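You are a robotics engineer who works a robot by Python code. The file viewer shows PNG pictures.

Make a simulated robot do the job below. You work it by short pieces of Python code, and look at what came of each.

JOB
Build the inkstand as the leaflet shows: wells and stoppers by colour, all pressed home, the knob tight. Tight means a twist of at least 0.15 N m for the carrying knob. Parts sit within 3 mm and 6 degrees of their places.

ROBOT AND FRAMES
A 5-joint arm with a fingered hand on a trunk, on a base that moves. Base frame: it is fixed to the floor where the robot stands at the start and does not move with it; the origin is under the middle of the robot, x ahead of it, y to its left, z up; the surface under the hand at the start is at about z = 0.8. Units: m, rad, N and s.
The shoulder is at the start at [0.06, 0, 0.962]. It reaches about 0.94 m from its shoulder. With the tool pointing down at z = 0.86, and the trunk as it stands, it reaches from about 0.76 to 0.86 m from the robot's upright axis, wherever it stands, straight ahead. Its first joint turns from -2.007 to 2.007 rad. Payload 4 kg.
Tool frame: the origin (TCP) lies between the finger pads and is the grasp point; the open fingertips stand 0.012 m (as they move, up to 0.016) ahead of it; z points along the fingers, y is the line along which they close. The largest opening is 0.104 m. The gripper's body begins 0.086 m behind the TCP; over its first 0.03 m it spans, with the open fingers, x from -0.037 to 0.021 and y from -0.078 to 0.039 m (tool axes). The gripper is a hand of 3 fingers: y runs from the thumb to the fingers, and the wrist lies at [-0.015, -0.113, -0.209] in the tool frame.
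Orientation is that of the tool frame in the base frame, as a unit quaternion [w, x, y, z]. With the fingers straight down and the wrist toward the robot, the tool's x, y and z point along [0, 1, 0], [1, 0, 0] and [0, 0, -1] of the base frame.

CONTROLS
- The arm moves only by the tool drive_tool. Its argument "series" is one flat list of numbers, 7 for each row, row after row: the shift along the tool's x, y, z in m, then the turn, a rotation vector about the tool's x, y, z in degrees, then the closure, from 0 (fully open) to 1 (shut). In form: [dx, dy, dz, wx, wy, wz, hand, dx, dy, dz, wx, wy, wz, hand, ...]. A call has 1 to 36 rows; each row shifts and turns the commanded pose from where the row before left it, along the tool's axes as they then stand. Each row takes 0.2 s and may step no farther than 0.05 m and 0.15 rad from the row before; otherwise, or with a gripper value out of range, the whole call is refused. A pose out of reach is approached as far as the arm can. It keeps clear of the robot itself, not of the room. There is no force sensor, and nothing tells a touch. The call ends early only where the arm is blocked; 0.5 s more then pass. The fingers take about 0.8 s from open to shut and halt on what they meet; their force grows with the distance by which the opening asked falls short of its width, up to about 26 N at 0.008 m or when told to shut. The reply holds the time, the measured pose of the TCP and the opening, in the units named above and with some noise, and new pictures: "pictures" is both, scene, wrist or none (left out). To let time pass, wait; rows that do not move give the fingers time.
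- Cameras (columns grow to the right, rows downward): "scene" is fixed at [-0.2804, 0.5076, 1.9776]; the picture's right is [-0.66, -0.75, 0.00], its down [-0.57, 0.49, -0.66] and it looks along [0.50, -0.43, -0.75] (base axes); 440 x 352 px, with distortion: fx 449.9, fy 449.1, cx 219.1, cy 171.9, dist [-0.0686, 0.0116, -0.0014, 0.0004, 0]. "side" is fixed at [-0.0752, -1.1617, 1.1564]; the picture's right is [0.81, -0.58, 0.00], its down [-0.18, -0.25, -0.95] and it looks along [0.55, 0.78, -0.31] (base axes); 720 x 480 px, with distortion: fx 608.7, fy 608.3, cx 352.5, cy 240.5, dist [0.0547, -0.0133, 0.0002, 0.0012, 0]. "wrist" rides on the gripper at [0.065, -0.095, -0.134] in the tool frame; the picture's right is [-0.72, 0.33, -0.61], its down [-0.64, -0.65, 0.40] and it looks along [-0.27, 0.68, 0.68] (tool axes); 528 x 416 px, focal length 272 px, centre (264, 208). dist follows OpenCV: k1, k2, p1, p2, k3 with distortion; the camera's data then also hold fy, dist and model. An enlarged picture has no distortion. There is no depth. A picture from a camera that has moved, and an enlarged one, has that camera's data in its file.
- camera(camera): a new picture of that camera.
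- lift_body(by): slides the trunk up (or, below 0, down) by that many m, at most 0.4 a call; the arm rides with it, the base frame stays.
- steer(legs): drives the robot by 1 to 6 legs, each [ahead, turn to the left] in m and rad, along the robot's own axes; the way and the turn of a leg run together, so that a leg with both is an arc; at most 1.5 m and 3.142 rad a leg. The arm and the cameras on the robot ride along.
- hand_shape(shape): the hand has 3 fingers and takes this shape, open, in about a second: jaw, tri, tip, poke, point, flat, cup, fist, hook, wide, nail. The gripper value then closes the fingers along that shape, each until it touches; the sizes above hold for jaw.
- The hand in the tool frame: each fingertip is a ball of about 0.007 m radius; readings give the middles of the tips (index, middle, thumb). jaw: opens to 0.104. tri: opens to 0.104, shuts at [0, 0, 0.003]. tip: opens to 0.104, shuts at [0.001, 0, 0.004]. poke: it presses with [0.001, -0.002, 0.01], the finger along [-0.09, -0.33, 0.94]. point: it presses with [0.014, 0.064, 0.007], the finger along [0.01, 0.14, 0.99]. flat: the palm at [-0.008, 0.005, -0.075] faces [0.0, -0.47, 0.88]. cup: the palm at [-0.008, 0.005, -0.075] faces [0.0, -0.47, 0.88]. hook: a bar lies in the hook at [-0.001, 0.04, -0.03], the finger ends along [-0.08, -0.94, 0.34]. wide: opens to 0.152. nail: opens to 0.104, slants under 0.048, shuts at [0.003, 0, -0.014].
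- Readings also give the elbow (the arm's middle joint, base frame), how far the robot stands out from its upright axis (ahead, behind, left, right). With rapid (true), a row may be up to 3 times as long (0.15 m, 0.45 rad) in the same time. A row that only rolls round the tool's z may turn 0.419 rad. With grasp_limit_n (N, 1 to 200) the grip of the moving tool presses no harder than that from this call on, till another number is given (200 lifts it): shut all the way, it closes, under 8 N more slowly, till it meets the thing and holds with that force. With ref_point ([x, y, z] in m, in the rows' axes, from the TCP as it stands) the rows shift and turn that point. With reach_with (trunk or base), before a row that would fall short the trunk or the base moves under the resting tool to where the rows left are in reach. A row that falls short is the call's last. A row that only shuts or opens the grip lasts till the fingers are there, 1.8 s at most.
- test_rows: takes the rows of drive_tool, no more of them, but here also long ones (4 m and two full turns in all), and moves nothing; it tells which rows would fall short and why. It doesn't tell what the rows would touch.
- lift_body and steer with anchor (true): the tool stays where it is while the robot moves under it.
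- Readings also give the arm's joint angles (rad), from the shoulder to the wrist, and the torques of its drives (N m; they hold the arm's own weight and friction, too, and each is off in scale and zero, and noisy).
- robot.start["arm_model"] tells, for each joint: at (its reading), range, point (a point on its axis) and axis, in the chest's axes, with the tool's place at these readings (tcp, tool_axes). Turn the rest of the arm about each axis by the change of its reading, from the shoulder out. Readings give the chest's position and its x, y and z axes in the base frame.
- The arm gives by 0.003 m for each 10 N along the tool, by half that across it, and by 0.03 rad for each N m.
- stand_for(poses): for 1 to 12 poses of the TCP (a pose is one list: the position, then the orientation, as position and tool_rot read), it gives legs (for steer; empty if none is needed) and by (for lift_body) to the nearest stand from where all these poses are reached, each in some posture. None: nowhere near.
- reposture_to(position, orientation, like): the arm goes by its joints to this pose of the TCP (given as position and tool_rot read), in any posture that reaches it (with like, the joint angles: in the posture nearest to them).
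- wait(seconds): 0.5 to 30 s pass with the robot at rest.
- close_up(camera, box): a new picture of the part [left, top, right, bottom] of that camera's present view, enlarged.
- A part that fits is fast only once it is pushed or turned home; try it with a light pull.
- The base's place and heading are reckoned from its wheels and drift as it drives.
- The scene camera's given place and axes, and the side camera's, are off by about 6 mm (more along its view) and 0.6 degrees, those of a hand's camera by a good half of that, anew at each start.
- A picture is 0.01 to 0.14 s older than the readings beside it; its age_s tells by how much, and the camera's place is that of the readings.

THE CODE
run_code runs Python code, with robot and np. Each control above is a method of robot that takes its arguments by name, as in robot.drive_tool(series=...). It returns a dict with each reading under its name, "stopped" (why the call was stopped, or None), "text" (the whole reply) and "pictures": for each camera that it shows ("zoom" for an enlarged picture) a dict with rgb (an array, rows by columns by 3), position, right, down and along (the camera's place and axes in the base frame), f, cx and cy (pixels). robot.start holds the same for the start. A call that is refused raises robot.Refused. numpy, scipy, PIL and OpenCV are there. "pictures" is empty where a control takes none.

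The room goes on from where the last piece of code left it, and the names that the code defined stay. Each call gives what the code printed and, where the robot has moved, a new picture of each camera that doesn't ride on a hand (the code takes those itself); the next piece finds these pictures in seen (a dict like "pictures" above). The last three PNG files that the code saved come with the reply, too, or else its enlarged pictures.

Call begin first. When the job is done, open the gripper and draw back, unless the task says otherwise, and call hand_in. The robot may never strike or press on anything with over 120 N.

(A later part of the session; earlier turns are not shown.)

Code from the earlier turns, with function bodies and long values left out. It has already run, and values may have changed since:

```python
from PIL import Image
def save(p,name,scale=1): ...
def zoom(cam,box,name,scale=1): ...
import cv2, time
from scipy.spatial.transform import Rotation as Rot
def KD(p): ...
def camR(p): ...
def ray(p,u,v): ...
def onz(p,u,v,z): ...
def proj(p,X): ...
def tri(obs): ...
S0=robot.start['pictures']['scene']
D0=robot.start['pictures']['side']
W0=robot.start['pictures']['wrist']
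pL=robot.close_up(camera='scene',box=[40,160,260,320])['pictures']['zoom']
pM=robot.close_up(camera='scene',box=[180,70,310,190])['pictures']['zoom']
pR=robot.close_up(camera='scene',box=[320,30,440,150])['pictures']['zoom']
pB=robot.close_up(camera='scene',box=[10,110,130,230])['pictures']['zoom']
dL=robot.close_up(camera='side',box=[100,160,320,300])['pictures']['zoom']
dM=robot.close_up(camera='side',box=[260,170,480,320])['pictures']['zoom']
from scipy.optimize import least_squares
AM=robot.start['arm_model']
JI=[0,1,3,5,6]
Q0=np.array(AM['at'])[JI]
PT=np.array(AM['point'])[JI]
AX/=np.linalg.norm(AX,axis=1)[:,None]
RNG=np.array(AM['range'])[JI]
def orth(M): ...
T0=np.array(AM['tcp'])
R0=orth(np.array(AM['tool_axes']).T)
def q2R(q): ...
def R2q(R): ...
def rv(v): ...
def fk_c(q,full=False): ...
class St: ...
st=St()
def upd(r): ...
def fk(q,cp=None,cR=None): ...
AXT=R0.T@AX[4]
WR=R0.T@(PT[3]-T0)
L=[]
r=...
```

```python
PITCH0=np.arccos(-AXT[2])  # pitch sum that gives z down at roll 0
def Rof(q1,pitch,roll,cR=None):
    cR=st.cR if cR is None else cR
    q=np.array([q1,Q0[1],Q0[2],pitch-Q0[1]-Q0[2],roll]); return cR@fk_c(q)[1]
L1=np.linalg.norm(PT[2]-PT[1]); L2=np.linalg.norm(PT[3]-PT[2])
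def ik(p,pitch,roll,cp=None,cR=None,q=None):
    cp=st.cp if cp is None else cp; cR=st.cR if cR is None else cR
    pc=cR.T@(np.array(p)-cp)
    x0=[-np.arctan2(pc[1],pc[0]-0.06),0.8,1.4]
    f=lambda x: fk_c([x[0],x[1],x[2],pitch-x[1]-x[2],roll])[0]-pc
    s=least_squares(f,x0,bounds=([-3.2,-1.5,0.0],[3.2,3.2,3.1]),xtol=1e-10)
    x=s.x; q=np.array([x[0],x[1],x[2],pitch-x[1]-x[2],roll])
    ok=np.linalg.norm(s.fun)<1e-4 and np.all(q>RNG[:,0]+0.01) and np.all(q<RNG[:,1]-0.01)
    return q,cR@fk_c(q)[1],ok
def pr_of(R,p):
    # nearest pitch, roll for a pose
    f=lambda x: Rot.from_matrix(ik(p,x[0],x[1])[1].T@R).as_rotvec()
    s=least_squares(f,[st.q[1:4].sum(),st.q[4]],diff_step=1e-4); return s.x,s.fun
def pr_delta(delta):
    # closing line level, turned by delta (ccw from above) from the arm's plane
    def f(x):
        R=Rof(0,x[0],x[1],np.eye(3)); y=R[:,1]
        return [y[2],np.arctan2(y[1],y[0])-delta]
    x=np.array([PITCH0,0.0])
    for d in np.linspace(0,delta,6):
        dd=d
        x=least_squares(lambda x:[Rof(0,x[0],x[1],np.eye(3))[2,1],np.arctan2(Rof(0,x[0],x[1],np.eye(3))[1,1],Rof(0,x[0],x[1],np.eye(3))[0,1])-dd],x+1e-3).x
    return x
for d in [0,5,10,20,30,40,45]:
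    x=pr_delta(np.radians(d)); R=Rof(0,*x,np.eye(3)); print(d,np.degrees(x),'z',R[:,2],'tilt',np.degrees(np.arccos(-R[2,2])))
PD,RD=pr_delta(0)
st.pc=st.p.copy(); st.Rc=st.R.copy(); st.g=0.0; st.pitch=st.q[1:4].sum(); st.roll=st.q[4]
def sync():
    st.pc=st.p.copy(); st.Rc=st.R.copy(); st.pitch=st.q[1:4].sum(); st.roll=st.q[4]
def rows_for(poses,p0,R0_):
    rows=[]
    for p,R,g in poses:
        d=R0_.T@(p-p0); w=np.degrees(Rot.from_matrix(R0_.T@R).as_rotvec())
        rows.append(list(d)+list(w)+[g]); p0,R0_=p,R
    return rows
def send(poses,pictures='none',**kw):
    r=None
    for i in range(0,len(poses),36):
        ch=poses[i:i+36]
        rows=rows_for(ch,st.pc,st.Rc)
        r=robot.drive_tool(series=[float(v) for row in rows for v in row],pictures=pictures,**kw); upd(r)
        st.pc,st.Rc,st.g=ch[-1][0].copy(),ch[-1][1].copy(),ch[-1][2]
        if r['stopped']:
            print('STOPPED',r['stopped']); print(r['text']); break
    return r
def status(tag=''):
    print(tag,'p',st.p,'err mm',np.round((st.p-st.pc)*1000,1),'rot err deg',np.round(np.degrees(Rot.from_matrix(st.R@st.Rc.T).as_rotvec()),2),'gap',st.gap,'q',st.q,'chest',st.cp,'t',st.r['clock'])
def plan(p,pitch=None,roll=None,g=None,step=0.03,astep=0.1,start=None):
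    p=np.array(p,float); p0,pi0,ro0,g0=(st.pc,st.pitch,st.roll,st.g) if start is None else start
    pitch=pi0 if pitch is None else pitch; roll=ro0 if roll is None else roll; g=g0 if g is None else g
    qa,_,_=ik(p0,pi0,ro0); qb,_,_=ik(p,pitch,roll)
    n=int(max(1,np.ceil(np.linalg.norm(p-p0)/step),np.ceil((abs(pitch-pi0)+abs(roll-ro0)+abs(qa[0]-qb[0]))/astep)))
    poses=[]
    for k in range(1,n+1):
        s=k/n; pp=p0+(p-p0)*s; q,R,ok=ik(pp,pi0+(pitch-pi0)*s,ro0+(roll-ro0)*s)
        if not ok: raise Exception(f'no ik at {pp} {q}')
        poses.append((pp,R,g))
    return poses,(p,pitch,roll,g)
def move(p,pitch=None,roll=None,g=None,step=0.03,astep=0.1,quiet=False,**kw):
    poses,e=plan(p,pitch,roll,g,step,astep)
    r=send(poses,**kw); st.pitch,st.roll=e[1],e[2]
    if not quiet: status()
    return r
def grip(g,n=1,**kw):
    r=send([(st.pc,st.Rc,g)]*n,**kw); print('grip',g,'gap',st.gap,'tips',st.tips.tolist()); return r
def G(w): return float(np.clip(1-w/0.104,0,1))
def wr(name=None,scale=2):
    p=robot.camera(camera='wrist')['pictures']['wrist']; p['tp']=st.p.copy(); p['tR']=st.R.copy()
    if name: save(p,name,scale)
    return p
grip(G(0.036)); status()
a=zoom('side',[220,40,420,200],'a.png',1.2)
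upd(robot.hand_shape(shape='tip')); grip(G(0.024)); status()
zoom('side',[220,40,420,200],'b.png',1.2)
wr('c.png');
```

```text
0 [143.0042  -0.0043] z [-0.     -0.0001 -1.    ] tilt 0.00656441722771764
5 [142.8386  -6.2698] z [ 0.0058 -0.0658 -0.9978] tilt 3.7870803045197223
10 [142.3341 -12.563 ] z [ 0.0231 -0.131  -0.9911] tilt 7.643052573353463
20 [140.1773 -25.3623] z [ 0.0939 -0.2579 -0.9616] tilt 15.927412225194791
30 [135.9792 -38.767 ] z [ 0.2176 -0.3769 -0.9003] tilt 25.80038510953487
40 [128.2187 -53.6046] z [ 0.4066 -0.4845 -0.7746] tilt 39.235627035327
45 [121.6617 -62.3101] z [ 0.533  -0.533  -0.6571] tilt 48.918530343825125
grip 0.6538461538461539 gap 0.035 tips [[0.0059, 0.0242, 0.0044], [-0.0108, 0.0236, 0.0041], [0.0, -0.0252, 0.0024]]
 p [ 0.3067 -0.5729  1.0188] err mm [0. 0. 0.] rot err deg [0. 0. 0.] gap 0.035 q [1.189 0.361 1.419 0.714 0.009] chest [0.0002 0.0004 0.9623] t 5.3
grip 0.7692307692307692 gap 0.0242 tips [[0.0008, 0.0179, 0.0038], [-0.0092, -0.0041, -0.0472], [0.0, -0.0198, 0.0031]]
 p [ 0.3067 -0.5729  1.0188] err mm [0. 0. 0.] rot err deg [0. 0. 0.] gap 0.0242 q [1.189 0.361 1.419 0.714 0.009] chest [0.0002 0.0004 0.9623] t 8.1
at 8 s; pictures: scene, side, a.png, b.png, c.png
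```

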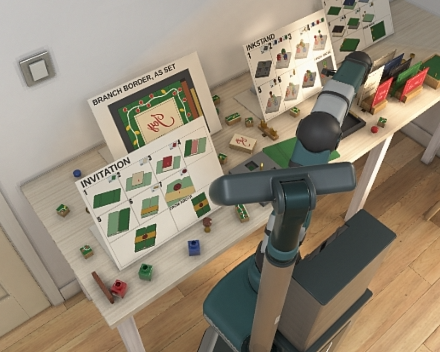

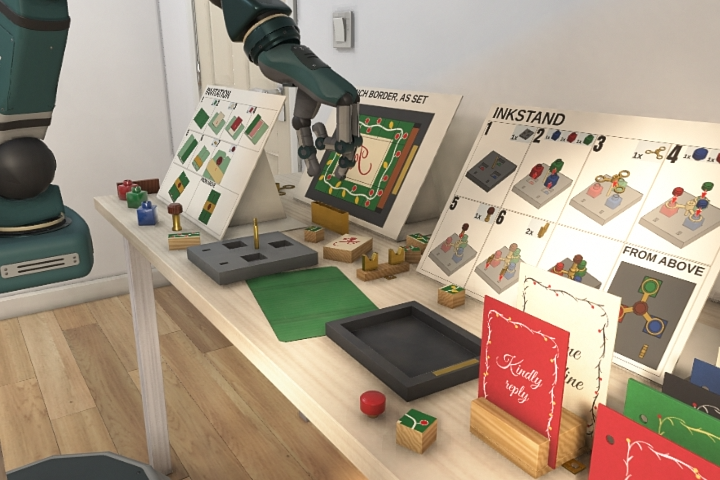

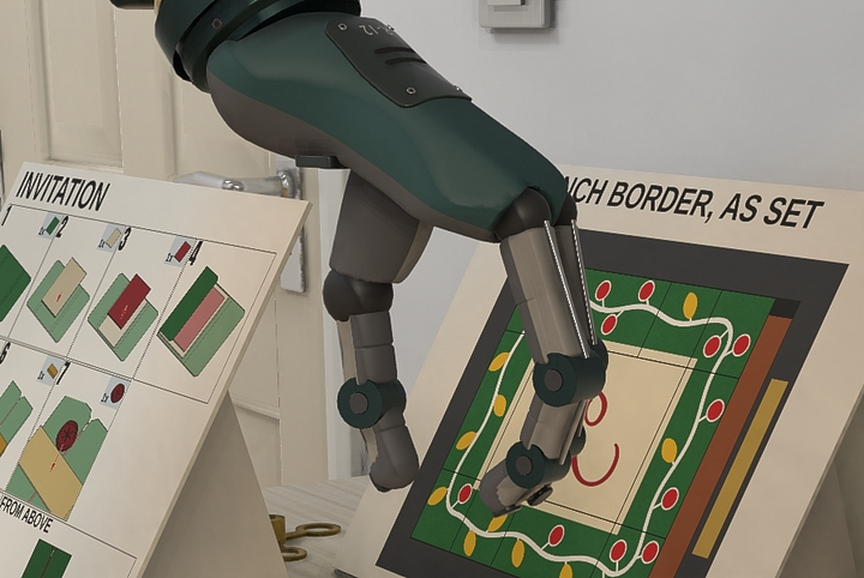

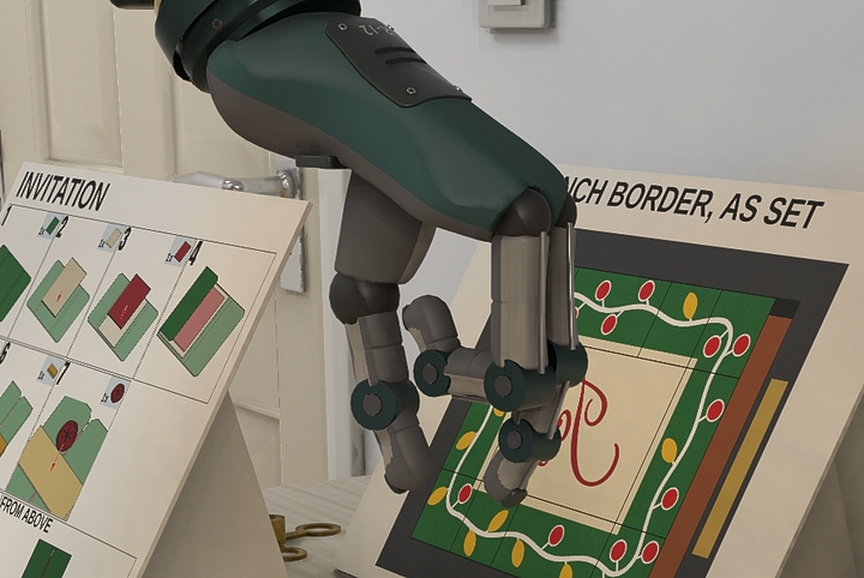

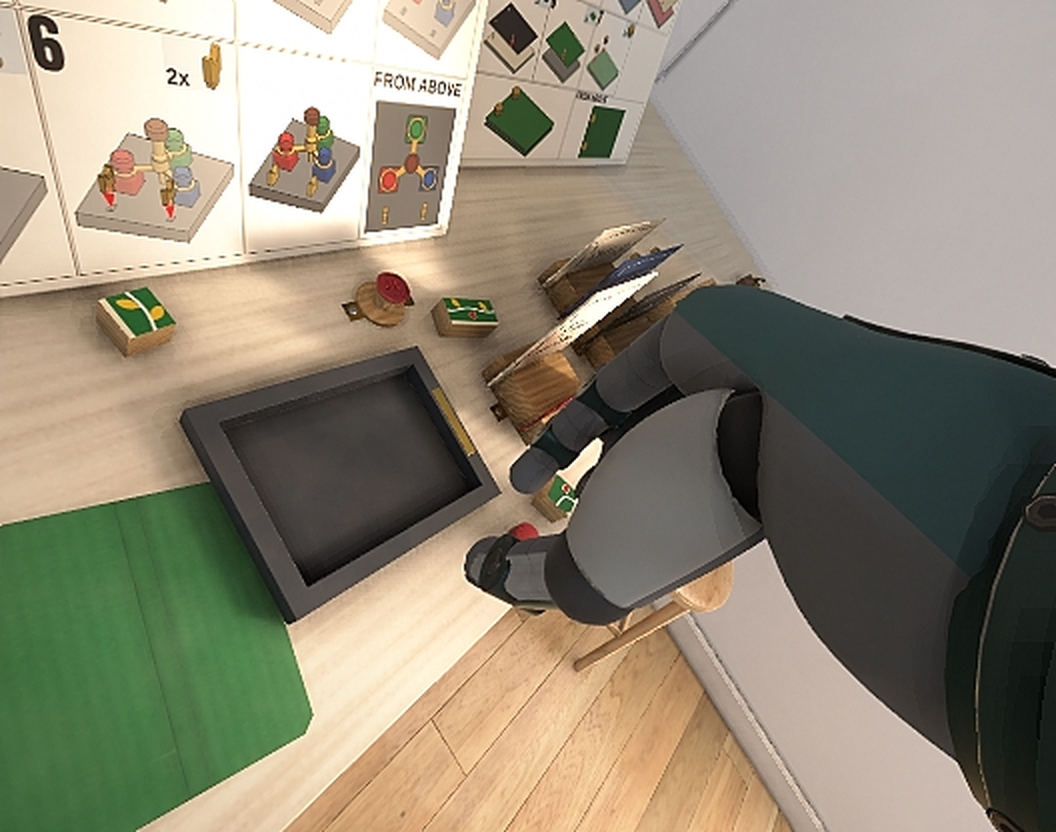

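```python
upd(robot.hand_shape(shape='tri')); grip(G(0.024)); zoom('side',[220,40,420,200],'a.png',1.2)
upd(robot.hand_shape(shape='jaw')); st.g=0
r=upd(robot.lift_body(by=0.15)); print(r['text']); sync()
move([0.32,-0.36,1.05],PD,RD,g=0.0)
move([0.32,-0.33,0.97])
wr('b.png');
```

```text
grip 0.7692307692307692 gap 0.0256 tips [[0.0084, 0.018, 0.004], [-0.0093, 0.0189, 0.004], [-0.0002, -0.0198, 0.0021]]
clock: 14.5
position: [0.3073, -0.5725, 1.1678]
tool_rot: [0.0, 0.982, 0.187, 0.003]
finger_gap: 0.0961
shape: jaw
fingertips: [[0.0058, 0.0578, 0.0031], [-0.0107, 0.0588, 0.0037], [-0.0004, -0.0595, 0.0024]]
joint angles: [1.189, 0.363, 0.0, 1.417, 0.0, 0.716, 0.009]
joint torques: [-0.04, -15.14, -0.19, -8.04, 0.08, -0.61, -0.1]
elbow: [0.1197, -0.141, 1.4164]
trunk travel left (down, up): [-0.625, 0.365]
robot x, y, heading: [0.0006, -0.0015, 0.0]
stands out: [0.344, 0.286, 0.326, 0.651]
chest position: [0.0007, 0.0002, 1.1102]
chest axes: [[1.0, 0.0, 0.0], [0.0, 1.0, 0.0], [0.0, 0.0, 1.0]]
 p [ 0.3208 -0.3602  1.0526] err mm [ 0.8 -0.2  2.6] rot err deg [ 0.01 -0.    0.03] gap 0.0961 q [ 0.979 -0.026  2.26   0.262  0.   ] chest [0.0007 0.0002 1.1102] t 17.0
 p [ 0.3202 -0.3311  0.9711] err mm [ 0.2 -1.1  1.1] rot err deg [ 0.12  0.03 -0.08] gap 0.0961 q [ 0.941  0.093  2.423 -0.017  0.002] chest [0.0006 0.0002 1.1102] t 18.2
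at 18 s; pictures: scene, side, a.png, b.png
```

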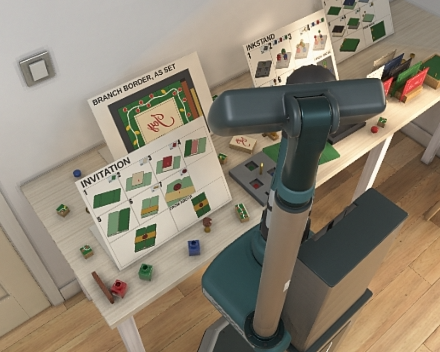

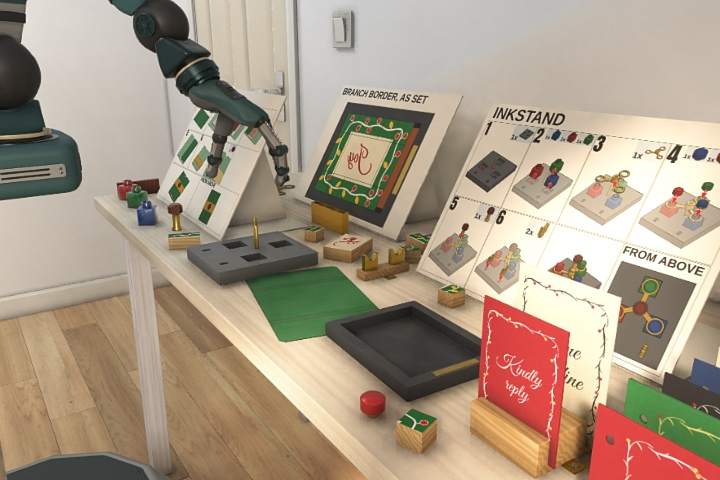

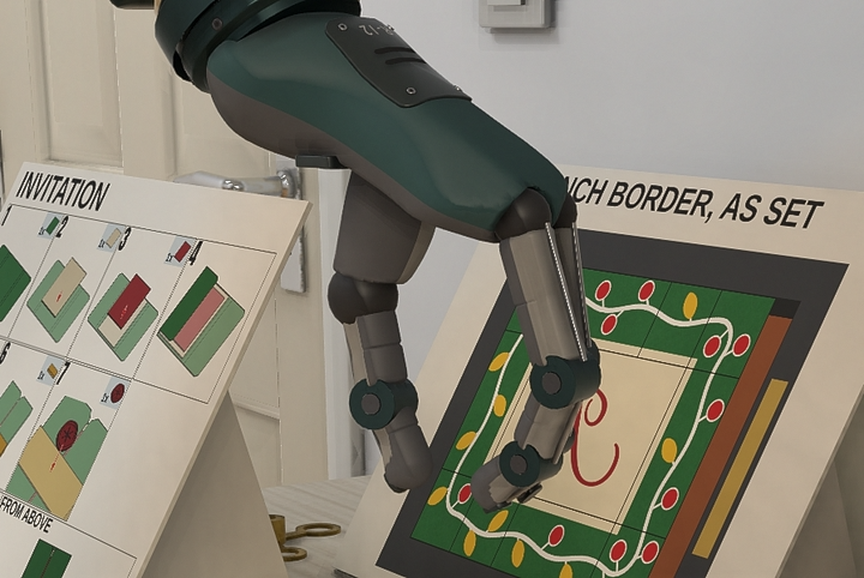

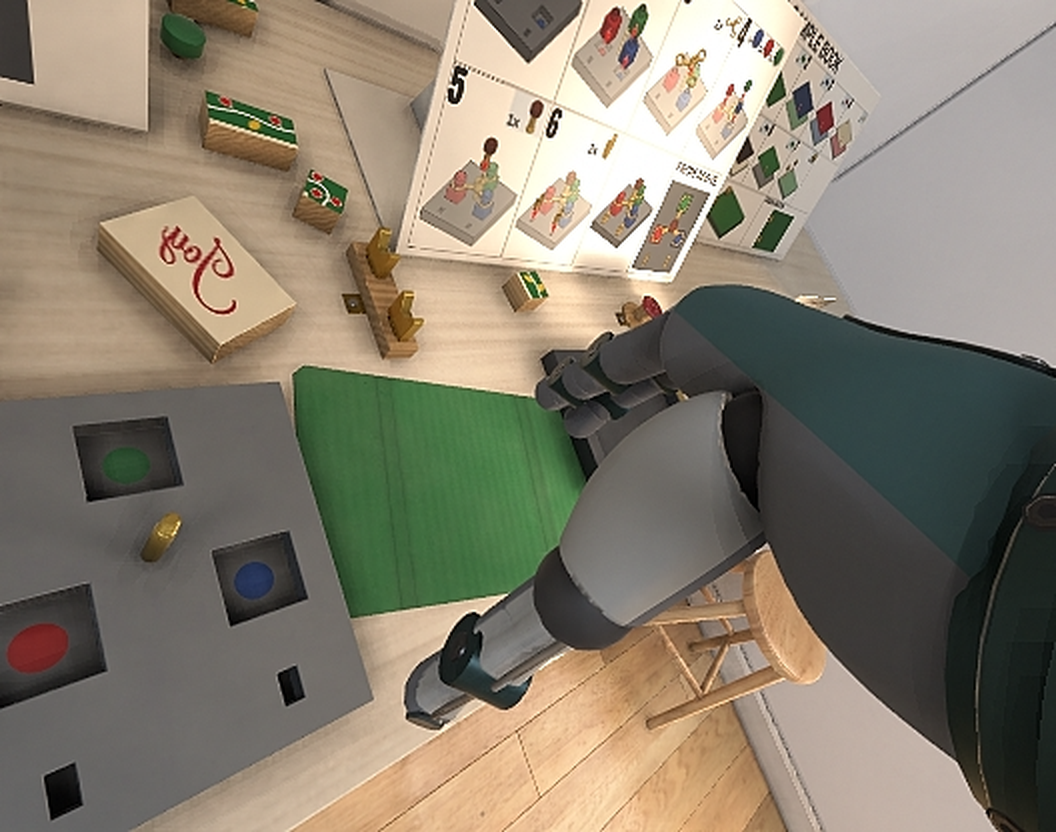

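```python
upd(robot.wait(seconds=1)); status()
t=time.time()
p=robot.close_up(camera='wrist',box=[0,208,132,312])['pictures']['zoom']; print(time.time()-t,{k:v for k,v in p.items() if k!='rgb'},p['rgb'].shape)
def mosaic(box,Z=4):
    # box in native px; returns picture dict (opencv pixel convention)
    l,t,r,b=[int(round(v)) for v in box]; l=max(l,0);t=max(t,0);r=min(r,528);b=min(b,416)
    tw,th=528//Z,416//Z
    W,H=(r-l)*Z,(b-t)*Z
    out=np.zeros((H,W,3),np.uint8); F=271.6*Z; CX=(264-l)*Z-0.5; CY=(208-t)*Z-0.5
    for y in range(t,b,th):
        for x in range(l,r,tw):
            x0=min(x,528-tw); y0=min(y,416-th)
            p=robot.close_up(camera='wrist',box=[x0,y0,x0+tw,y0+th])['pictures']['zoom']
            s=F/p['f']; M=np.array([[s,0,CX-s*(p['cx']-0.5)],[0,s,CY-s*(p['cy']-0.5)]])
            w=cv2.warpAffine(np.asarray(p['rgb']).astype(np.uint8),M,(W,H),flags=cv2.INTER_LINEAR,borderMode=cv2.BORDER_REPLICATE)
            xa,ya=(x-l)*Z,(y-t)*Z
            out[ya:ya+th*Z,xa:xa+tw*Z]=w[ya:ya+th*Z,xa:xa+tw*Z]
    return dict(rgb=out,position=np.array(p['position']),right=p['right'],down=p['down'],along=p['along'],f=F,cx=CX,cy=CY,tp=st.p.copy(),tR=st.R.copy(),q=st.q.copy(),tips=st.tips.copy(),Z=Z)
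t=time.time(); m=mosaic([0,170,264,416],4); print(time.time()-t); save(m,'a.png')
print('cam in tool',st.R.T@(m['position']-st.p),st.R.T@camR(m))
print(W0['position'],q2R(robot.start['tool_rot']).T@(W0['position']-robot.start['position']),q2R(robot.start['tool_rot']).T@camR(W0))
```

```text
p [ 0.3205 -0.3312  0.9713] err mm [ 0.5 -1.2  1.3] rot err deg [ 0.12  0.03 -0.08] gap 0.0961 q [ 0.939  0.091  2.423 -0.017  0.003] chest [0.0007 0.0002 1.1102] t 21.4
0.7781357765197754 {'position': array([ 0.3172, -0.2156,  1.1054]), 'right': array([-0.3909, -0.6875,  0.6119]), 'down': array([-0.9019,  0.1533, -0.4038]), 'along': array([ 0.1839, -0.7098, -0.6801]), 'f': 1086.6, 'cx': 1056.0, 'cy': 0.0, 'age_s': 0.023} (416, 528, 3)
4.477707624435425
cam in tool [ 0.0654 -0.0957 -0.1339] [[-0.72   -0.6398 -0.2689]
 [ 0.3253 -0.6534  0.6836]
 [-0.613   0.4047  0.6785]]
[ 0.3314 -0.4613  1.1542] [ 0.0648 -0.0946 -0.1351] [[-0.7195 -0.6401 -0.2695]
 [ 0.3258 -0.6538  0.6829]
 [-0.6133  0.4035  0.679 ]]
at 23 s; pictures: scene, side, a.png
```

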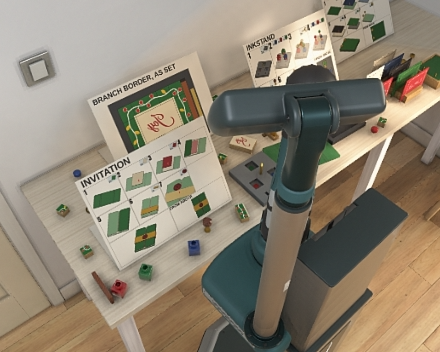

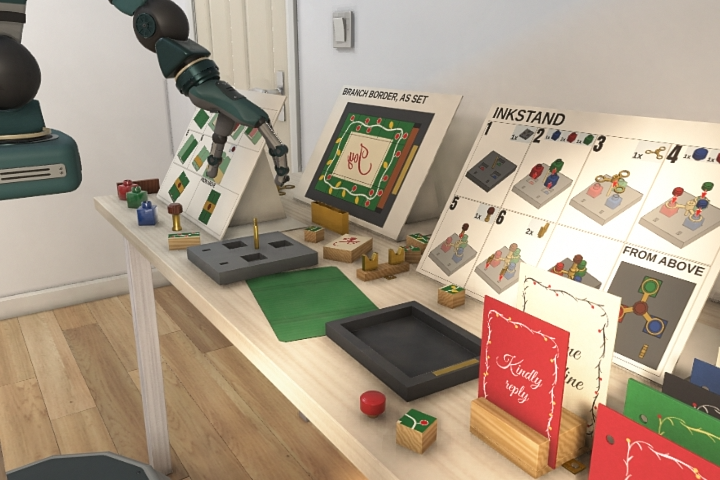

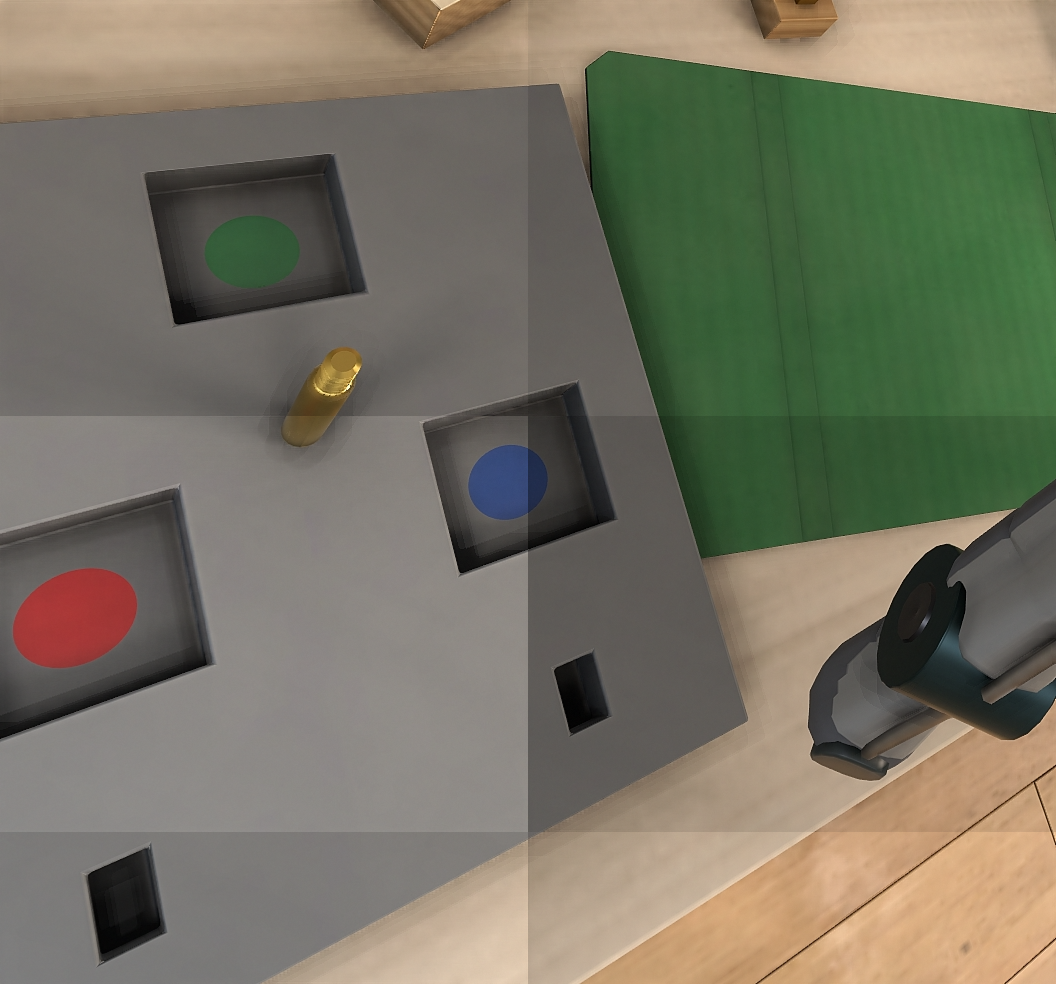

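```python
def cz(X,Z=4,cam='wrist',p0=None):
    # close-up centred on a 3D point
    p0=wr() if p0 is None else p0
    u,v=proj(p0,X)[0]; W,H=p0['rgb'].shape[1],p0['rgb'].shape[0]
    w,h=W/Z,H/Z
    l=float(np.clip(u-w/2,0,W-w)); t=float(np.clip(v-h/2,0,H-h))
    p=robot.close_up(camera=cam,box=[l,t,l+w,t+h])['pictures']['zoom']
    p=dict(p); p['cx']-=0.5;p['cy']-=0.5; p['tp']=st.p.copy(); p['tR']=st.R.copy(); p['tips']=st.tips.copy()
    return p
print([onz(m,u,v,0.812) for u,v in [(252,251),(508,482),(74,618)]], onz(m,343,361,0.877))
CAL=[]
DOT0={'g':onz(m,252,251,0.812),'b':onz(m,508,482,0.812),'r':onz(m,74,618,0.812)}
def calview(p,pitch,roll):
    move(p,np.radians(pitch),np.radians(roll),quiet=True); upd(robot.wait(seconds=0.5))
    w=wr(); d=dict(w=w,pc=st.pc.copy(),Rc=st.Rc.copy(),p=st.p.copy(),R=st.R.copy(),q=st.q.copy(),cp=st.cp.copy(),cR=st.cR.copy())
    for k in DOT0: d[k]=cz(DOT0[k],4,p0=w)
    CAL.append(d)
    print(np.round((st.p-st.pc)*1e3,1),np.round((fk(st.q)[0]-st.pc)*1e3,1),np.round(st.R.T@(w['position']-st.p)*1e3,1),np.round(st.Rc.T@(w['position']-st.pc)*1e3,1),np.round(np.degrees(Rot.from_matrix(st.R@st.Rc.T).as_rotvec()),2))
for a in [([0.32,-0.33,0.97],143,0),([0.34,-0.30,0.93],143,0),([0.36,-0.33,0.93],143,25),([0.36,-0.30,0.94],143,-30),([0.36,-0.32,0.97],160,0),([0.37,-0.33,0.95],165,40),([0.38,-0.30,0.95],165,-45),([0.38,-0.33,0.96],130,0)]:
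    calview(*a)
ims=[d['w']['rgb'] for d in CAL]
Image.fromarray(np.vstack([np.hstack(ims[:4]),np.hstack(ims[4:8])])).save('a.png')
```

```text
[array([ 0.4151, -0.2626,  0.812 ]), array([ 0.3453, -0.2992,  0.812 ]), array([ 0.3484, -0.2204,  0.812 ])] [ 0.3697 -0.2608  0.877 ]
[ 0.5 -1.2  1.3] [0.9 0.5 0.5] [  65.4  -95.7 -133.9] [  65.1  -94.1 -135.4] [ 0.12  0.04 -0.07]
[-0.4  0.8  0.5] [0.6 0.3 0.9] [  65.   -94.3 -135. ] [  64.8  -95.  -135.8] [ 0.16 -0.06  0.04]
[-0.4 -0.4  1.3] [0.5 0.6 1.2] [  65.6  -95.3 -135.2] [  65.   -95.3 -136.6] [-0.02 -0.02  0.27]
[-0.6 -0.6  1.5] [ 1.4 -0.4  2.1] [  64.9  -94.1 -135.3] [  63.6  -94.9 -136.4] [ 0.04 -0.2  -0.02]
[-0.1 -0.7  2.6] [ 1.2 -0.2  1.5] [  65.8  -96.2 -132.9] [  64.9  -96.8 -135.4] [ 0.01 -0.12  0.1 ]
[ 0.8 -0.5  1. ] [1.7 0.8 1.6] [  64.3  -97.  -136. ] [  65.3  -96.9 -137. ] [ 0.02 -0.   -0.04]
[ 0.  -0.2  3.1] [ 1.  -0.1  2. ] [  64.3  -93.3 -134.5] [  63.7  -94.6 -137.1] [-0.03 -0.1  -0.15]
[1.1 0.4 3. ] [ 1.9 -0.5  2.9] [  64.4  -94.  -134.6] [  65.1  -91.9 -138.2] [ 0.41  0.12 -0.  ]
at 54 s; pictures: scene, side
```

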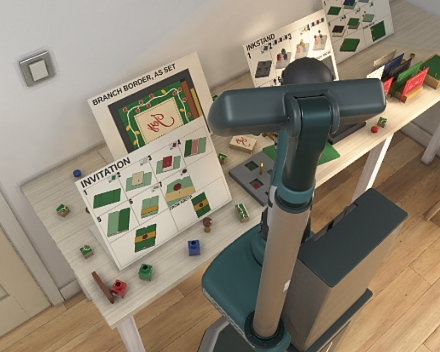

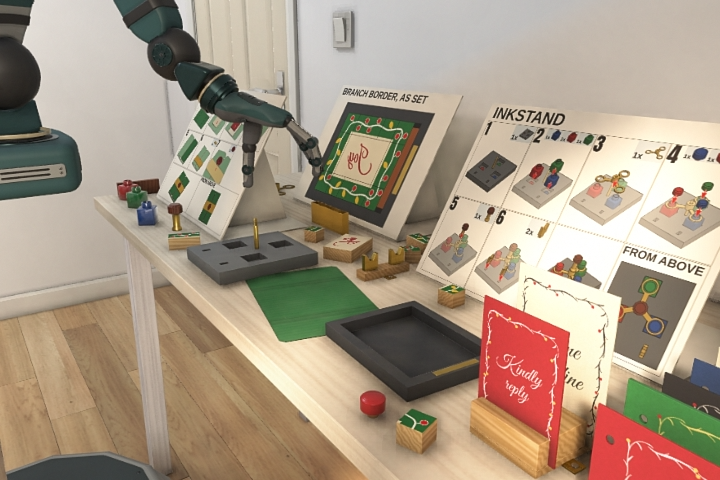

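View /workdir/runs/start0/a.png

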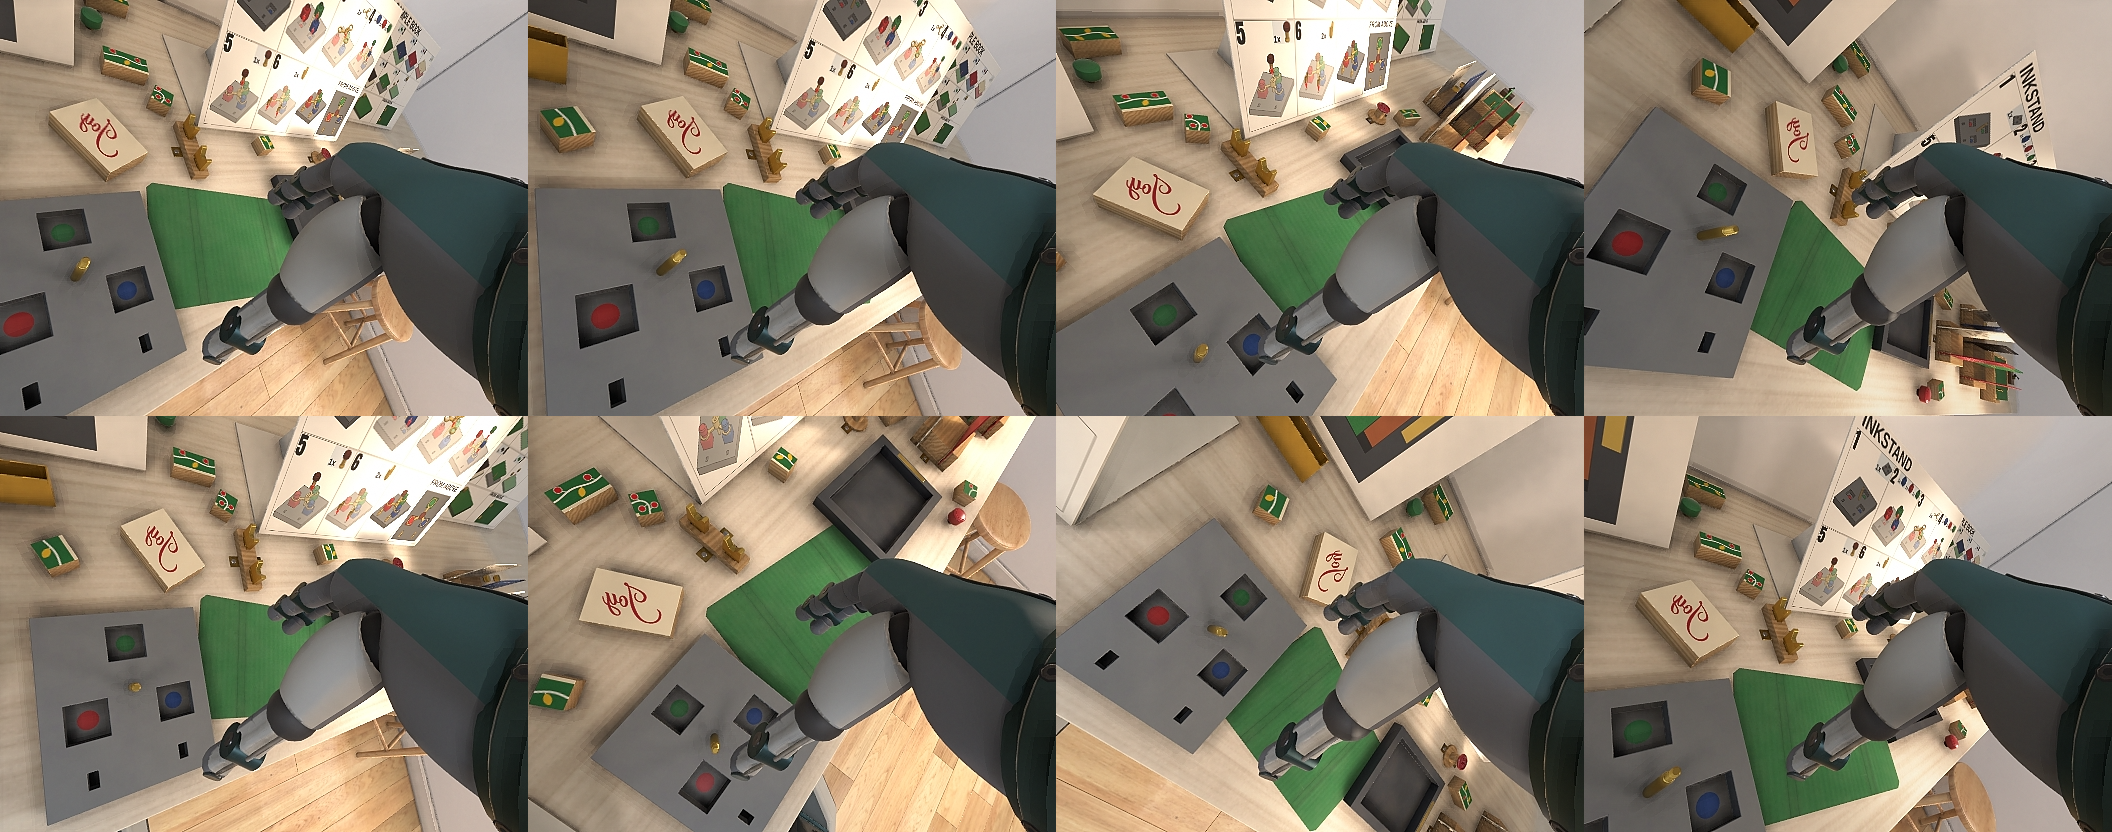

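```python
for a in [([0.38,-0.28,0.93],150,-15),([0.39,-0.27,0.93],170,-20),([0.37,-0.30,0.95],180,0),([0.37,-0.30,0.96],178,-80),([0.39,-0.30,0.98],150,-60),([0.36,-0.33,0.99],175,20),([0.33,-0.33,0.97],178,70),([0.33,-0.31,0.94],155,10),([0.36,-0.28,1.02],150,-10),([0.35,-0.30,0.92],135,-20)]:
    try: calview(*a)
    except Exception as e: print(a,e)
def colmask(rgb,k):
    a=np.asarray(rgb).astype(float); R_,G_,B_=a[...,0],a[...,1],a[...,2]; s=a.sum(2)+30
    if k=='r': return (R_-np.maximum(G_,B_))/s
    if k=='g': return (G_-np.maximum(R_,B_))/s
    return (B_-np.maximum(R_,G_))/s
def dot_obs(p,k,X):
    c=cv2.GaussianBlur(colmask(p['rgb'],k),(0,0),1.0)
    u,v=proj(p,X)[0]
    if not(0<u<528 and 0<v<416): return None
    pk=c[max(int(v)-8,0):int(v)+8,max(int(u)-8,0):int(u)+8].mean()
    if pk<0.04: return None
    mk=(c>pk*0.5).astype(np.uint8); n,lab=cv2.connectedComponents(mk); l=lab[int(v),int(u)]
    if l==0: return None
    cs,_=cv2.findContours((lab==l).astype(np.uint8),cv2.RETR_EXTERNAL,cv2.CHAIN_APPROX_NONE); c0=cs[0][:,0,:].astype(float)
    P=np.array([onz(p,a,b,X[2]) for a,b in c0[::2]])
    s=least_squares(lambda x:np.linalg.norm(P[:,:2]-x[:2],axis=1)-x[2],[X[0],X[1],0.007],loss='soft_l1',f_scale=1e-4)
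    rms=np.sqrt(np.mean(s.fun**2)); uv=proj(p,[s.x[0],s.x[1],X[2]])[0]
    return uv,s.x[2],rms
OBS=[]
for i,d in enumerate(CAL):
    o=[]
    for k in 'rgb':
        x=dot_obs(d[k],k,DOT0[k])
        if x is not None:
            o.append((k,round(x[1]*1e3,2),round(x[2]*1e3,2)))
            if x[2]<0.00025: OBS.append((i,k,(x[0][0]-d[k]['cx'])/d[k]['f'],(x[0][1]-d[k]['cy'])/d[k]['f']))
    print(i,o)
CT=np.mean([d['R'].T@(d['w']['position']-d['p']) for d in CAL],0); CRm=orth(np.mean([d['R'].T@camR(d['w']) for d in CAL],0)); print(CT,CRm)
def campose(d,mode):
    if mode=='cam': return np.array(d['w']['position']),camR(d['w'])
    if mode=='tcp': return d['p']+d['R']@CT,d['R']@CRm
    if mode=='cmd': return d['pc']+d['Rc']@CT,d['Rc']@CRm
    if mode=='fk':
        p,R=fk(d['q'],d['cp'],d['cR']); return p+R@CT,R@CRm
def ba(mode):
    def f(x):
        res=[]
        for i,k,a,b in OBS:
            c,R=campose(CAL[i],mode); c=c+R@x[:3]; R=R@rv(x[3:6]); X=x[6+3*'rgb'.index(k):][:3]
            Y=R.T@(X-c); res+=[(Y[0]-a*Y[2])*1e3,(Y[1]-b*Y[2])*1e3]
        return np.array(res)
    s=least_squares(f,np.r_[np.zeros(6),DOT0['r'],DOT0['g'],DOT0['b']])
    cov=np.linalg.inv(s.jac.T@s.jac)*np.mean(s.fun**2)
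    print(mode,'rms mm',np.sqrt(np.mean(s.fun**2)),'dt',s.x[:3]*1e3,'dr',np.degrees(s.x[3:6]),'sd',np.sqrt(np.diag(cov))[:6]*1e3,s.x[6:]); return s
for mo in ['cam','tcp','cmd','fk']: s=ba(mo)
```

```text
[0.9 0.1 2.2] [ 1.  -0.6  1.2] [  64.9  -95.6 -133.7] [  65.2  -95.1 -136.1] [ 0.02 -0.05 -0.15]
[-0.7 -0.5  1.8] [ 0.7 -0.9  1.6] [  65.5  -95.6 -134.8] [  64.9  -96.8 -136.1] [-0.07 -0.07 -0.19]
[-0.8 -0.7  2.5] [ 0.3 -0.5  1.8] [  64.8  -93.8 -134.9] [  63.8  -95.4 -136.9] [-0.04 -0.03 -0.12]
[ 0.  -0.5  2.5] [ 0.8 -0.1  2.5] [  64.1  -95.3 -135.1] [  63.4  -96.8 -137.2] [ 0.04  0.1  -0.15]
[0.1 0.6 2.5] [0.1 0.9 1.9] [  64.4  -95.6 -134.9] [  63.7  -96.3 -137.3] [ 0.11 -0.08 -0.08]
[-0.3 -0.3  2.2] [ 0.1 -0.5  1.5] [  65.8  -94.8 -134.9] [  65.7  -96.  -136.7] [-0.09  0.03  0.06]
[ 0.8 -0.8  3.7] [ 0.9 -0.6  2.7] [  64.6  -94.7 -134.1] [  65.3  -97.2 -137. ] [-0.22 -0.05  0.01]
[-0.9  0.2  1.8] [ 1.  -0.4  2.3] [  66.8  -94.9 -136.5] [  66.   -95.5 -138.6] [ 0.16 -0.1  -0.25]
[0.  0.5 3. ] [1.1 0.9 1.5] [  64.1  -95.  -133.4] [  64.1  -95.1 -136.8] [ 0.16  0.1  -0.09]
[0.4 0.2 2.4] [0.4 0.5 2. ] [  64.1  -95.8 -135.5] [  63.3  -94.5 -138.7] [ 0.39  0.04 -0.13]
0 [('r', np.float64(8.77), np.float64(0.05)), ('g', np.float64(8.75), np.float64(0.06)), ('b', np.float64(8.71), np.float64(0.06))]
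1 [('r', np.float64(8.78), np.float64(0.04)), ('g', np.float64(8.75), np.float64(0.06)), ('b', np.float64(8.71), np.float64(0.06))]
2 [('g', np.float64(8.74), np.float64(0.06)), ('b', np.float64(8.45), np.float64(1.19))]
3 [('r', np.float64(8.78), np.float64(0.04)), ('g', np.float64(8.76), np.float64(0.06)), ('b', np.float64(8.71), np.float64(0.06))]
4 [('r', np.float64(8.69), np.float64(0.06)), ('g', np.float64(8.65), np.float64(0.06)), ('b', np.float64(8.64), np.float64(0.07))]
5 [('r', np.float64(8.71), np.float64(0.06)), ('g', np.float64(8.65), np.float64(0.07)), ('b', np.float64(8.64), np.float64(0.08))]
6 [('r', np.float64(8.71), np.float64(0.06)), ('g', np.float64(8.65), np.float64(0.07)), ('b', np.float64(8.64), np.float64(0.07))]
7 [('g', np.float64(8.87), np.float64(0.05)), ('b', np.float64(8.84), np.float64(0.05))]
8 [('r', np.float64(8.76), np.float64(0.05)), ('g', np.float64(8.72), np.float64(0.07)), ('b', np.float64(8.68), np.float64(0.07))]
9 [('r', np.float64(8.7), np.float64(0.06)), ('g', np.float64(8.64), np.float64(0.06)), ('b', np.float64(8.63), np.float64(0.07))]
10 [('r', np.float64(8.64), np.float64(0.07)), ('g', np.float64(8.59), np.float64(0.07)), ('b', np.float64(8.57), np.float64(0.08))]
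11 [('r', np.float64(8.73), np.float64(0.07)), ('g', np.float64(8.77), np.float64(0.08)), ('b', np.float64(8.77), np.float64(0.08))]
12 [('r', np.float64(8.77), np.float64(0.05)), ('g', np.float64(8.74), np.float64(0.07)), ('b', np.float64(8.72), np.float64(0.06))]
13 [('r', np.float64(8.69), np.float64(0.07)), ('g', np.float64(8.63), np.float64(0.08)), ('b', np.float64(8.6), np.float64(0.07))]
14 [('r', np.float64(8.66), np.float64(0.09)), ('g', np.float64(8.66), np.float64(0.07)), ('b', np.float64(8.61), np.float64(0.07))]
15 [('r', np.float64(8.77), np.float64(0.05)), ('g', np.float64(8.76), np.float64(0.06)), ('b', np.float64(8.69), np.float64(0.07))]
16 [('r', np.float64(8.75), np.float64(0.07)), ('g', np.float64(8.7), np.float64(0.09)), ('b', np.float64(8.66), np.float64(0.08))]
17 [('r', np.float64(8.86), np.float64(0.04)), ('g', np.float64(8.85), np.float64(0.06)), ('b', np.float64(8.8), np.float64(0.06))]
[ 0.0649 -0.0951 -0.1347] [[-0.7192 -0.6408 -0.2686]
 [ 0.3262 -0.6527  0.6838]
 [-0.6134  0.4042  0.6784]]
cam rms mm 0.6745275163235793 dt [-1.1984  0.8937 -7.4694] dr [-0.2029 -0.1104  0.2256] sd [0.9521 0.9985 0.8275 3.0792 2.9332 2.8179] [ 0.3471 -0.2132  0.8119  0.4144 -0.2561  0.8123  0.3437 -0.2929  0.8122]
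tcp rms mm 0.5179116690827295 dt [-0.3432  2.1426 -8.3861] dr [ 0.1028 -0.2978 -0.0551] sd [0.7247 0.7633 0.6354 2.3279 2.2172 2.134 ] [ 0.346  -0.2132  0.81    0.4142 -0.256   0.81    0.3431 -0.2935  0.8103]
cmd rms mm 0.44686749195315395 dt [ 0.7938  0.7391 -6.7668] dr [-0.3834 -0.4311  0.5085] sd [0.6234 0.6589 0.5496 2.0416 1.9329 1.8645] [ 0.347  -0.2133  0.8111  0.414  -0.2563  0.8108  0.3432 -0.2927  0.8111]
fk rms mm 0.3539462551804988 dt [-2.1291  2.1139 -6.5038] dr [-0.0931  0.0183  0.1653] sd [0.4963 0.5199 0.4331 1.6089 1.5322 1.4793] [ 0.3474 -0.2137  0.8113  0.4144 -0.2563  0.8118  0.3441 -0.2931  0.8118]
at 95 s; pictures: scene, side, 162_zoom.png, 163_zoom.png, 164_zoom.png
```

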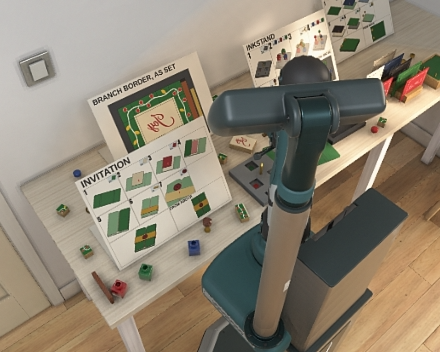

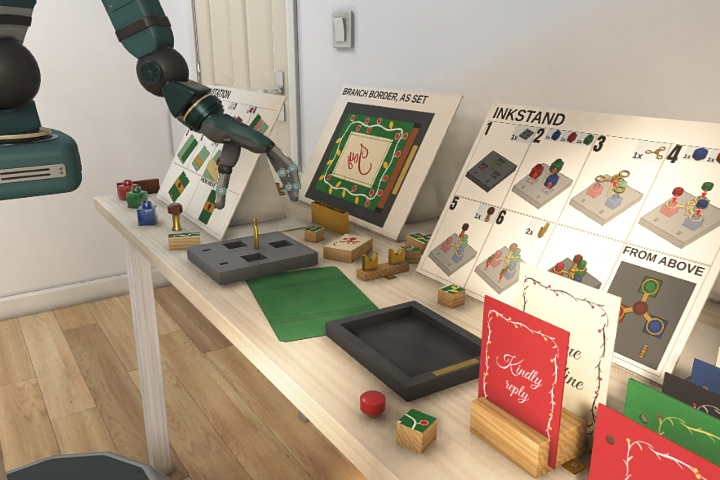

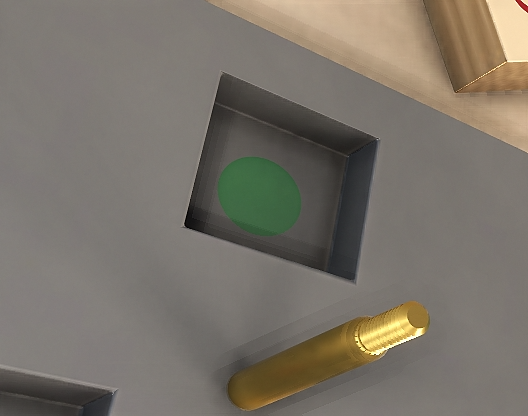

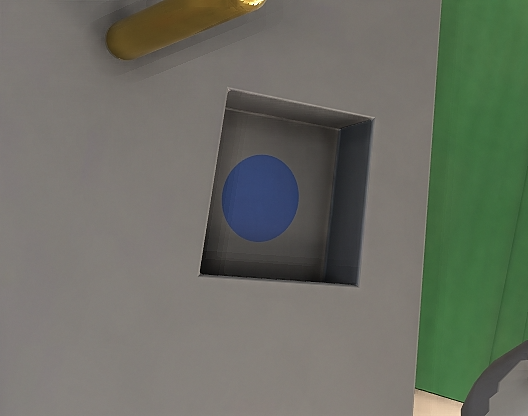

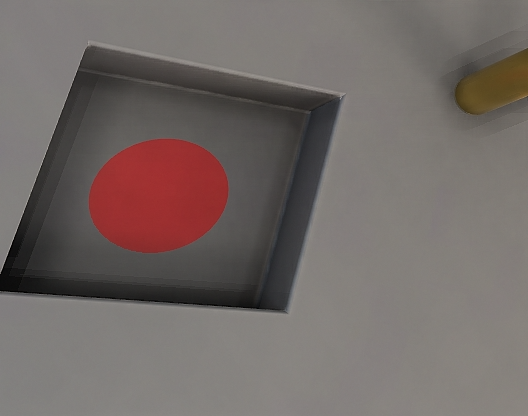

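```python
def fusedpose(q,cp,cR,p,R):
    pf,Rf=fk(q,cp,cR)
    return 0.7*pf+0.3*p, Rf@rv(0.25*Rot.from_matrix(Rf.T@R).as_rotvec())
_cp=campose
def campose(d,mode):
    if mode=='fus':
        p,R=fusedpose(d['q'],d['cp'],d['cR'],d['p'],d['R']); return p+R@CT,R@CRm
    return _cp(d,mode)
s=ba('fus')
HT=CT+CRm@s.x[:3]; HR=CRm@rv(s.x[3:6]); print(HT,HR)
def tool():
    return fusedpose(st.q,st.cp,st.cR,st.p,st.R)
def setcam(p,tp,tR):
    p=dict(p); R=tR@HR; p['position']=tp+tR@HT; p['right'],p['down'],p['along']=R.T; p['tp']=tp;p['tR']=tR; p['tips']=st.tips.copy(); return p
def wr(name=None,scale=2):
    p=dict(robot.camera(camera='wrist')['pictures']['wrist']); p['cx']-=0.5;p['cy']-=0.5
    p=setcam(p,*tool())
    if name: save(p,name,scale)
    return p
def wz(X,Z=4,name=None,scale=2):
    tp,tR=tool(); Y=(tR@HR).T@(np.array(X)-tp-tR@HT); u=264+271.6*Y[0]/Y[2]; v=208+271.6*Y[1]/Y[2]
    w,h=528/Z,416/Z
    l=float(np.clip(u-w/2,0,528-w)); t=float(np.clip(v-h/2,0,416-h))
    p=dict(robot.close_up(camera='wrist',box=[l,t,l+w,t+h])['pictures']['zoom']); p['cx']-=0.5;p['cy']-=0.5
    p=setcam(p,tp,tR)
    if name: save(p,name,scale)
    return p
d=CAL[0]; m2=setcam(m,*fusedpose(d['q'],d['cp'],d['cR'],d['p'],d['R']))
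zd=np.mean(s.x[8::3]); print('dot z',zd)
print('dots',[onz(m2,u,v,zd) for u,v in [(252,251),(508,482),(74,618)]])
for z in [0.822,0.824,0.826]:
    for n,C in [('g',[(145,173),(334,153),(368,293),(174,326)]),('b',[(422,424),(579,381),(617,519),(460,575)]),('s1',[(554,668),(595,651),(610,717),(571,736)]),('s2',[(85,873),(151,845),(166,934),(99,965)])]:
        P=np.array([onz(m2,u,v,z) for u,v in C]); print(z,n,P.mean(0),np.linalg.norm(P-np.roll(P,1,0),axis=1)*1e3)
    print([onz(m2,u,v,z) for u,v in [(560,84),(748,720),(300,430)]])
print([onz(m2,343,361,z) for z in (0.87,0.875,0.88)])
```

```text
fus rms mm 0.2453437564051232 dt [-1.6131  2.1097 -7.0884] dr [-0.0378 -0.0714  0.1032] sd [0.3438 0.3607 0.3004 1.1115 1.0585 1.0211] [ 0.347  -0.2136  0.8109  0.4144 -0.2562  0.8113  0.3438 -0.2932  0.8113]
[ 0.0666 -0.1018 -0.1377] [[-0.7207 -0.6393 -0.2681]
 [ 0.3258 -0.6537  0.683 ]
 [-0.6119  0.4049  0.6795]]
dot z 0.8111900923024793
dots [array([ 0.4145, -0.2559,  0.8112]), array([ 0.3437, -0.2931,  0.8112]), array([ 0.3468, -0.2131,  0.8112])]
0.822 g [ 0.4145 -0.2564  0.822 ] [35.6637 35.5801 36.3654 35.8617]
0.822 b [ 0.3436 -0.2937  0.822 ] [35.3892 36.1095 35.8793 35.7709]
0.822 s1 [ 0.2914 -0.2918  0.822 ] [15.1233  9.3061 14.9246  8.8703]
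0.822 s2 [ 0.2947 -0.2113  0.822 ] [15.1391  9.0303 15.2339  9.0636]
[array([ 0.4436, -0.3328,  0.822 ]), array([ 0.2675, -0.3254,  0.822 ]), array([ 0.3684, -0.2539,  0.822 ])]
0.824 g [ 0.4138 -0.2561  0.824 ] [35.4149 35.3319 36.1117 35.6115]
0.824 b [ 0.3434 -0.2931  0.824 ] [35.1423 35.8575 35.629  35.5214]
0.824 s1 [ 0.2916 -0.2912  0.824 ] [15.0178  9.2411 14.8204  8.8084]
0.824 s2 [ 0.2948 -0.2113  0.824 ] [15.0335  8.9673 15.1276  9.0004]
[array([ 0.4427, -0.3319,  0.824 ]), array([ 0.2678, -0.3246,  0.824 ]), array([ 0.368 , -0.2536,  0.824 ])]
0.826 g [ 0.4131 -0.2558  0.826 ] [35.166  35.0836 35.858  35.3613]
0.826 b [ 0.3432 -0.2925  0.826 ] [34.8954 35.6056 35.3787 35.2718]
0.826 s1 [ 0.2917 -0.2907  0.826 ] [14.9123  9.1762 14.7163  8.7465]
0.826 s2 [ 0.2949 -0.2113  0.826 ] [14.9279  8.9043 15.0213  8.9372]
[array([ 0.4418, -0.3311,  0.826 ]), array([ 0.2681, -0.3238,  0.826 ]), array([ 0.3677, -0.2533,  0.826 ])]
[array([ 0.3699, -0.2556,  0.87  ]), array([ 0.3688, -0.2546,  0.875 ]), array([ 0.3676, -0.2536,  0.88  ])]
at 95 s; pictures: none, as the robot has not moved
```

```python
w0=setcam(CAL[0]['w'],CAL[0]['p'],CAL[0]['R'])
print('stool foot',onz(w0,325,362,0),'seat',onz(w0,390,307,0.6),onz(w0,390,307,0.45))
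print('legs',onz(S0,352,222,0),onz(S0,128,320,0.72),onz(S0,385,145,0.72))
move([0.36,-0.28,1.05],PD,RD)
def drive(legs,**kw):
    r=upd(robot.steer(legs=legs,**kw)); sync(); print('base',st.base,'chest',st.cp,'tcp',st.p,'stopped',r['stopped']); return r
def lift(by,**kw):
    r=upd(robot.lift_body(by=by,**kw)); sync(); print('chest',st.cp,'tcp',st.p,'stopped',r['stopped']); return r
drive([[-0.15,0]])
move([0.27,-0.2,1.03],PD,RD)
move([0.27,0.02,1.0],np.radians(150),0)
V1=wr('a.png')
move([0.27,0.2,1.0],np.radians(150),0)
V2=wr('b.png')
```

```text
stool foot [-0.281  -1.3239  0.    ] seat [ 0.01   -1.1185  0.6   ] [-0.0798 -1.3861  0.45  ]
legs [ 0.2841 -0.9246  0.    ] [0.2881 0.364  0.72  ] [ 0.2223 -0.7972  0.72  ]
 p [ 0.3592 -0.2809  1.0521] err mm [-0.8 -0.9  2.1] rot err deg [ 0.26 -0.02 -0.21] gap 0.0961 q [ 0.789 -0.124  2.365  0.258  0.005] chest [0.0008 0.0002 1.1102] t 98.6
base [-0.149   0.0013 -0.001 ] chest [-0.1468  0.0003  1.1122] tcp [ 0.2127 -0.2771  1.0513] stopped None
 p [ 0.267  -0.2018  1.0299] err mm [-3.  -1.8 -0.1] rot err deg [-0.11  0.18 -0.16] gap 0.0961 q [ 0.557 -0.082  2.396  0.182 -0.005] chest [-0.147   0.0002  1.1122] t 101.9
 p [0.2704 0.0204 1.001 ] err mm [0.4 0.4 1. ] rot err deg [-0.11 -0.18  0.  ] gap 0.0961 q [-0.009 -0.117  2.496  0.237 -0.003] chest [-0.1469  0.0004  1.1122] t 104.3
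 p [0.272  0.1977 0.9994] err mm [ 2.  -2.3 -0.6] rot err deg [-0.16 -0.29 -0.12] gap 0.0961 q [-0.466  0.026  2.344  0.244 -0.007] chest [-0.1471  0.0003  1.1122] t 107.0
at 107 s; pictures: scene, side, a.png, b.png
```

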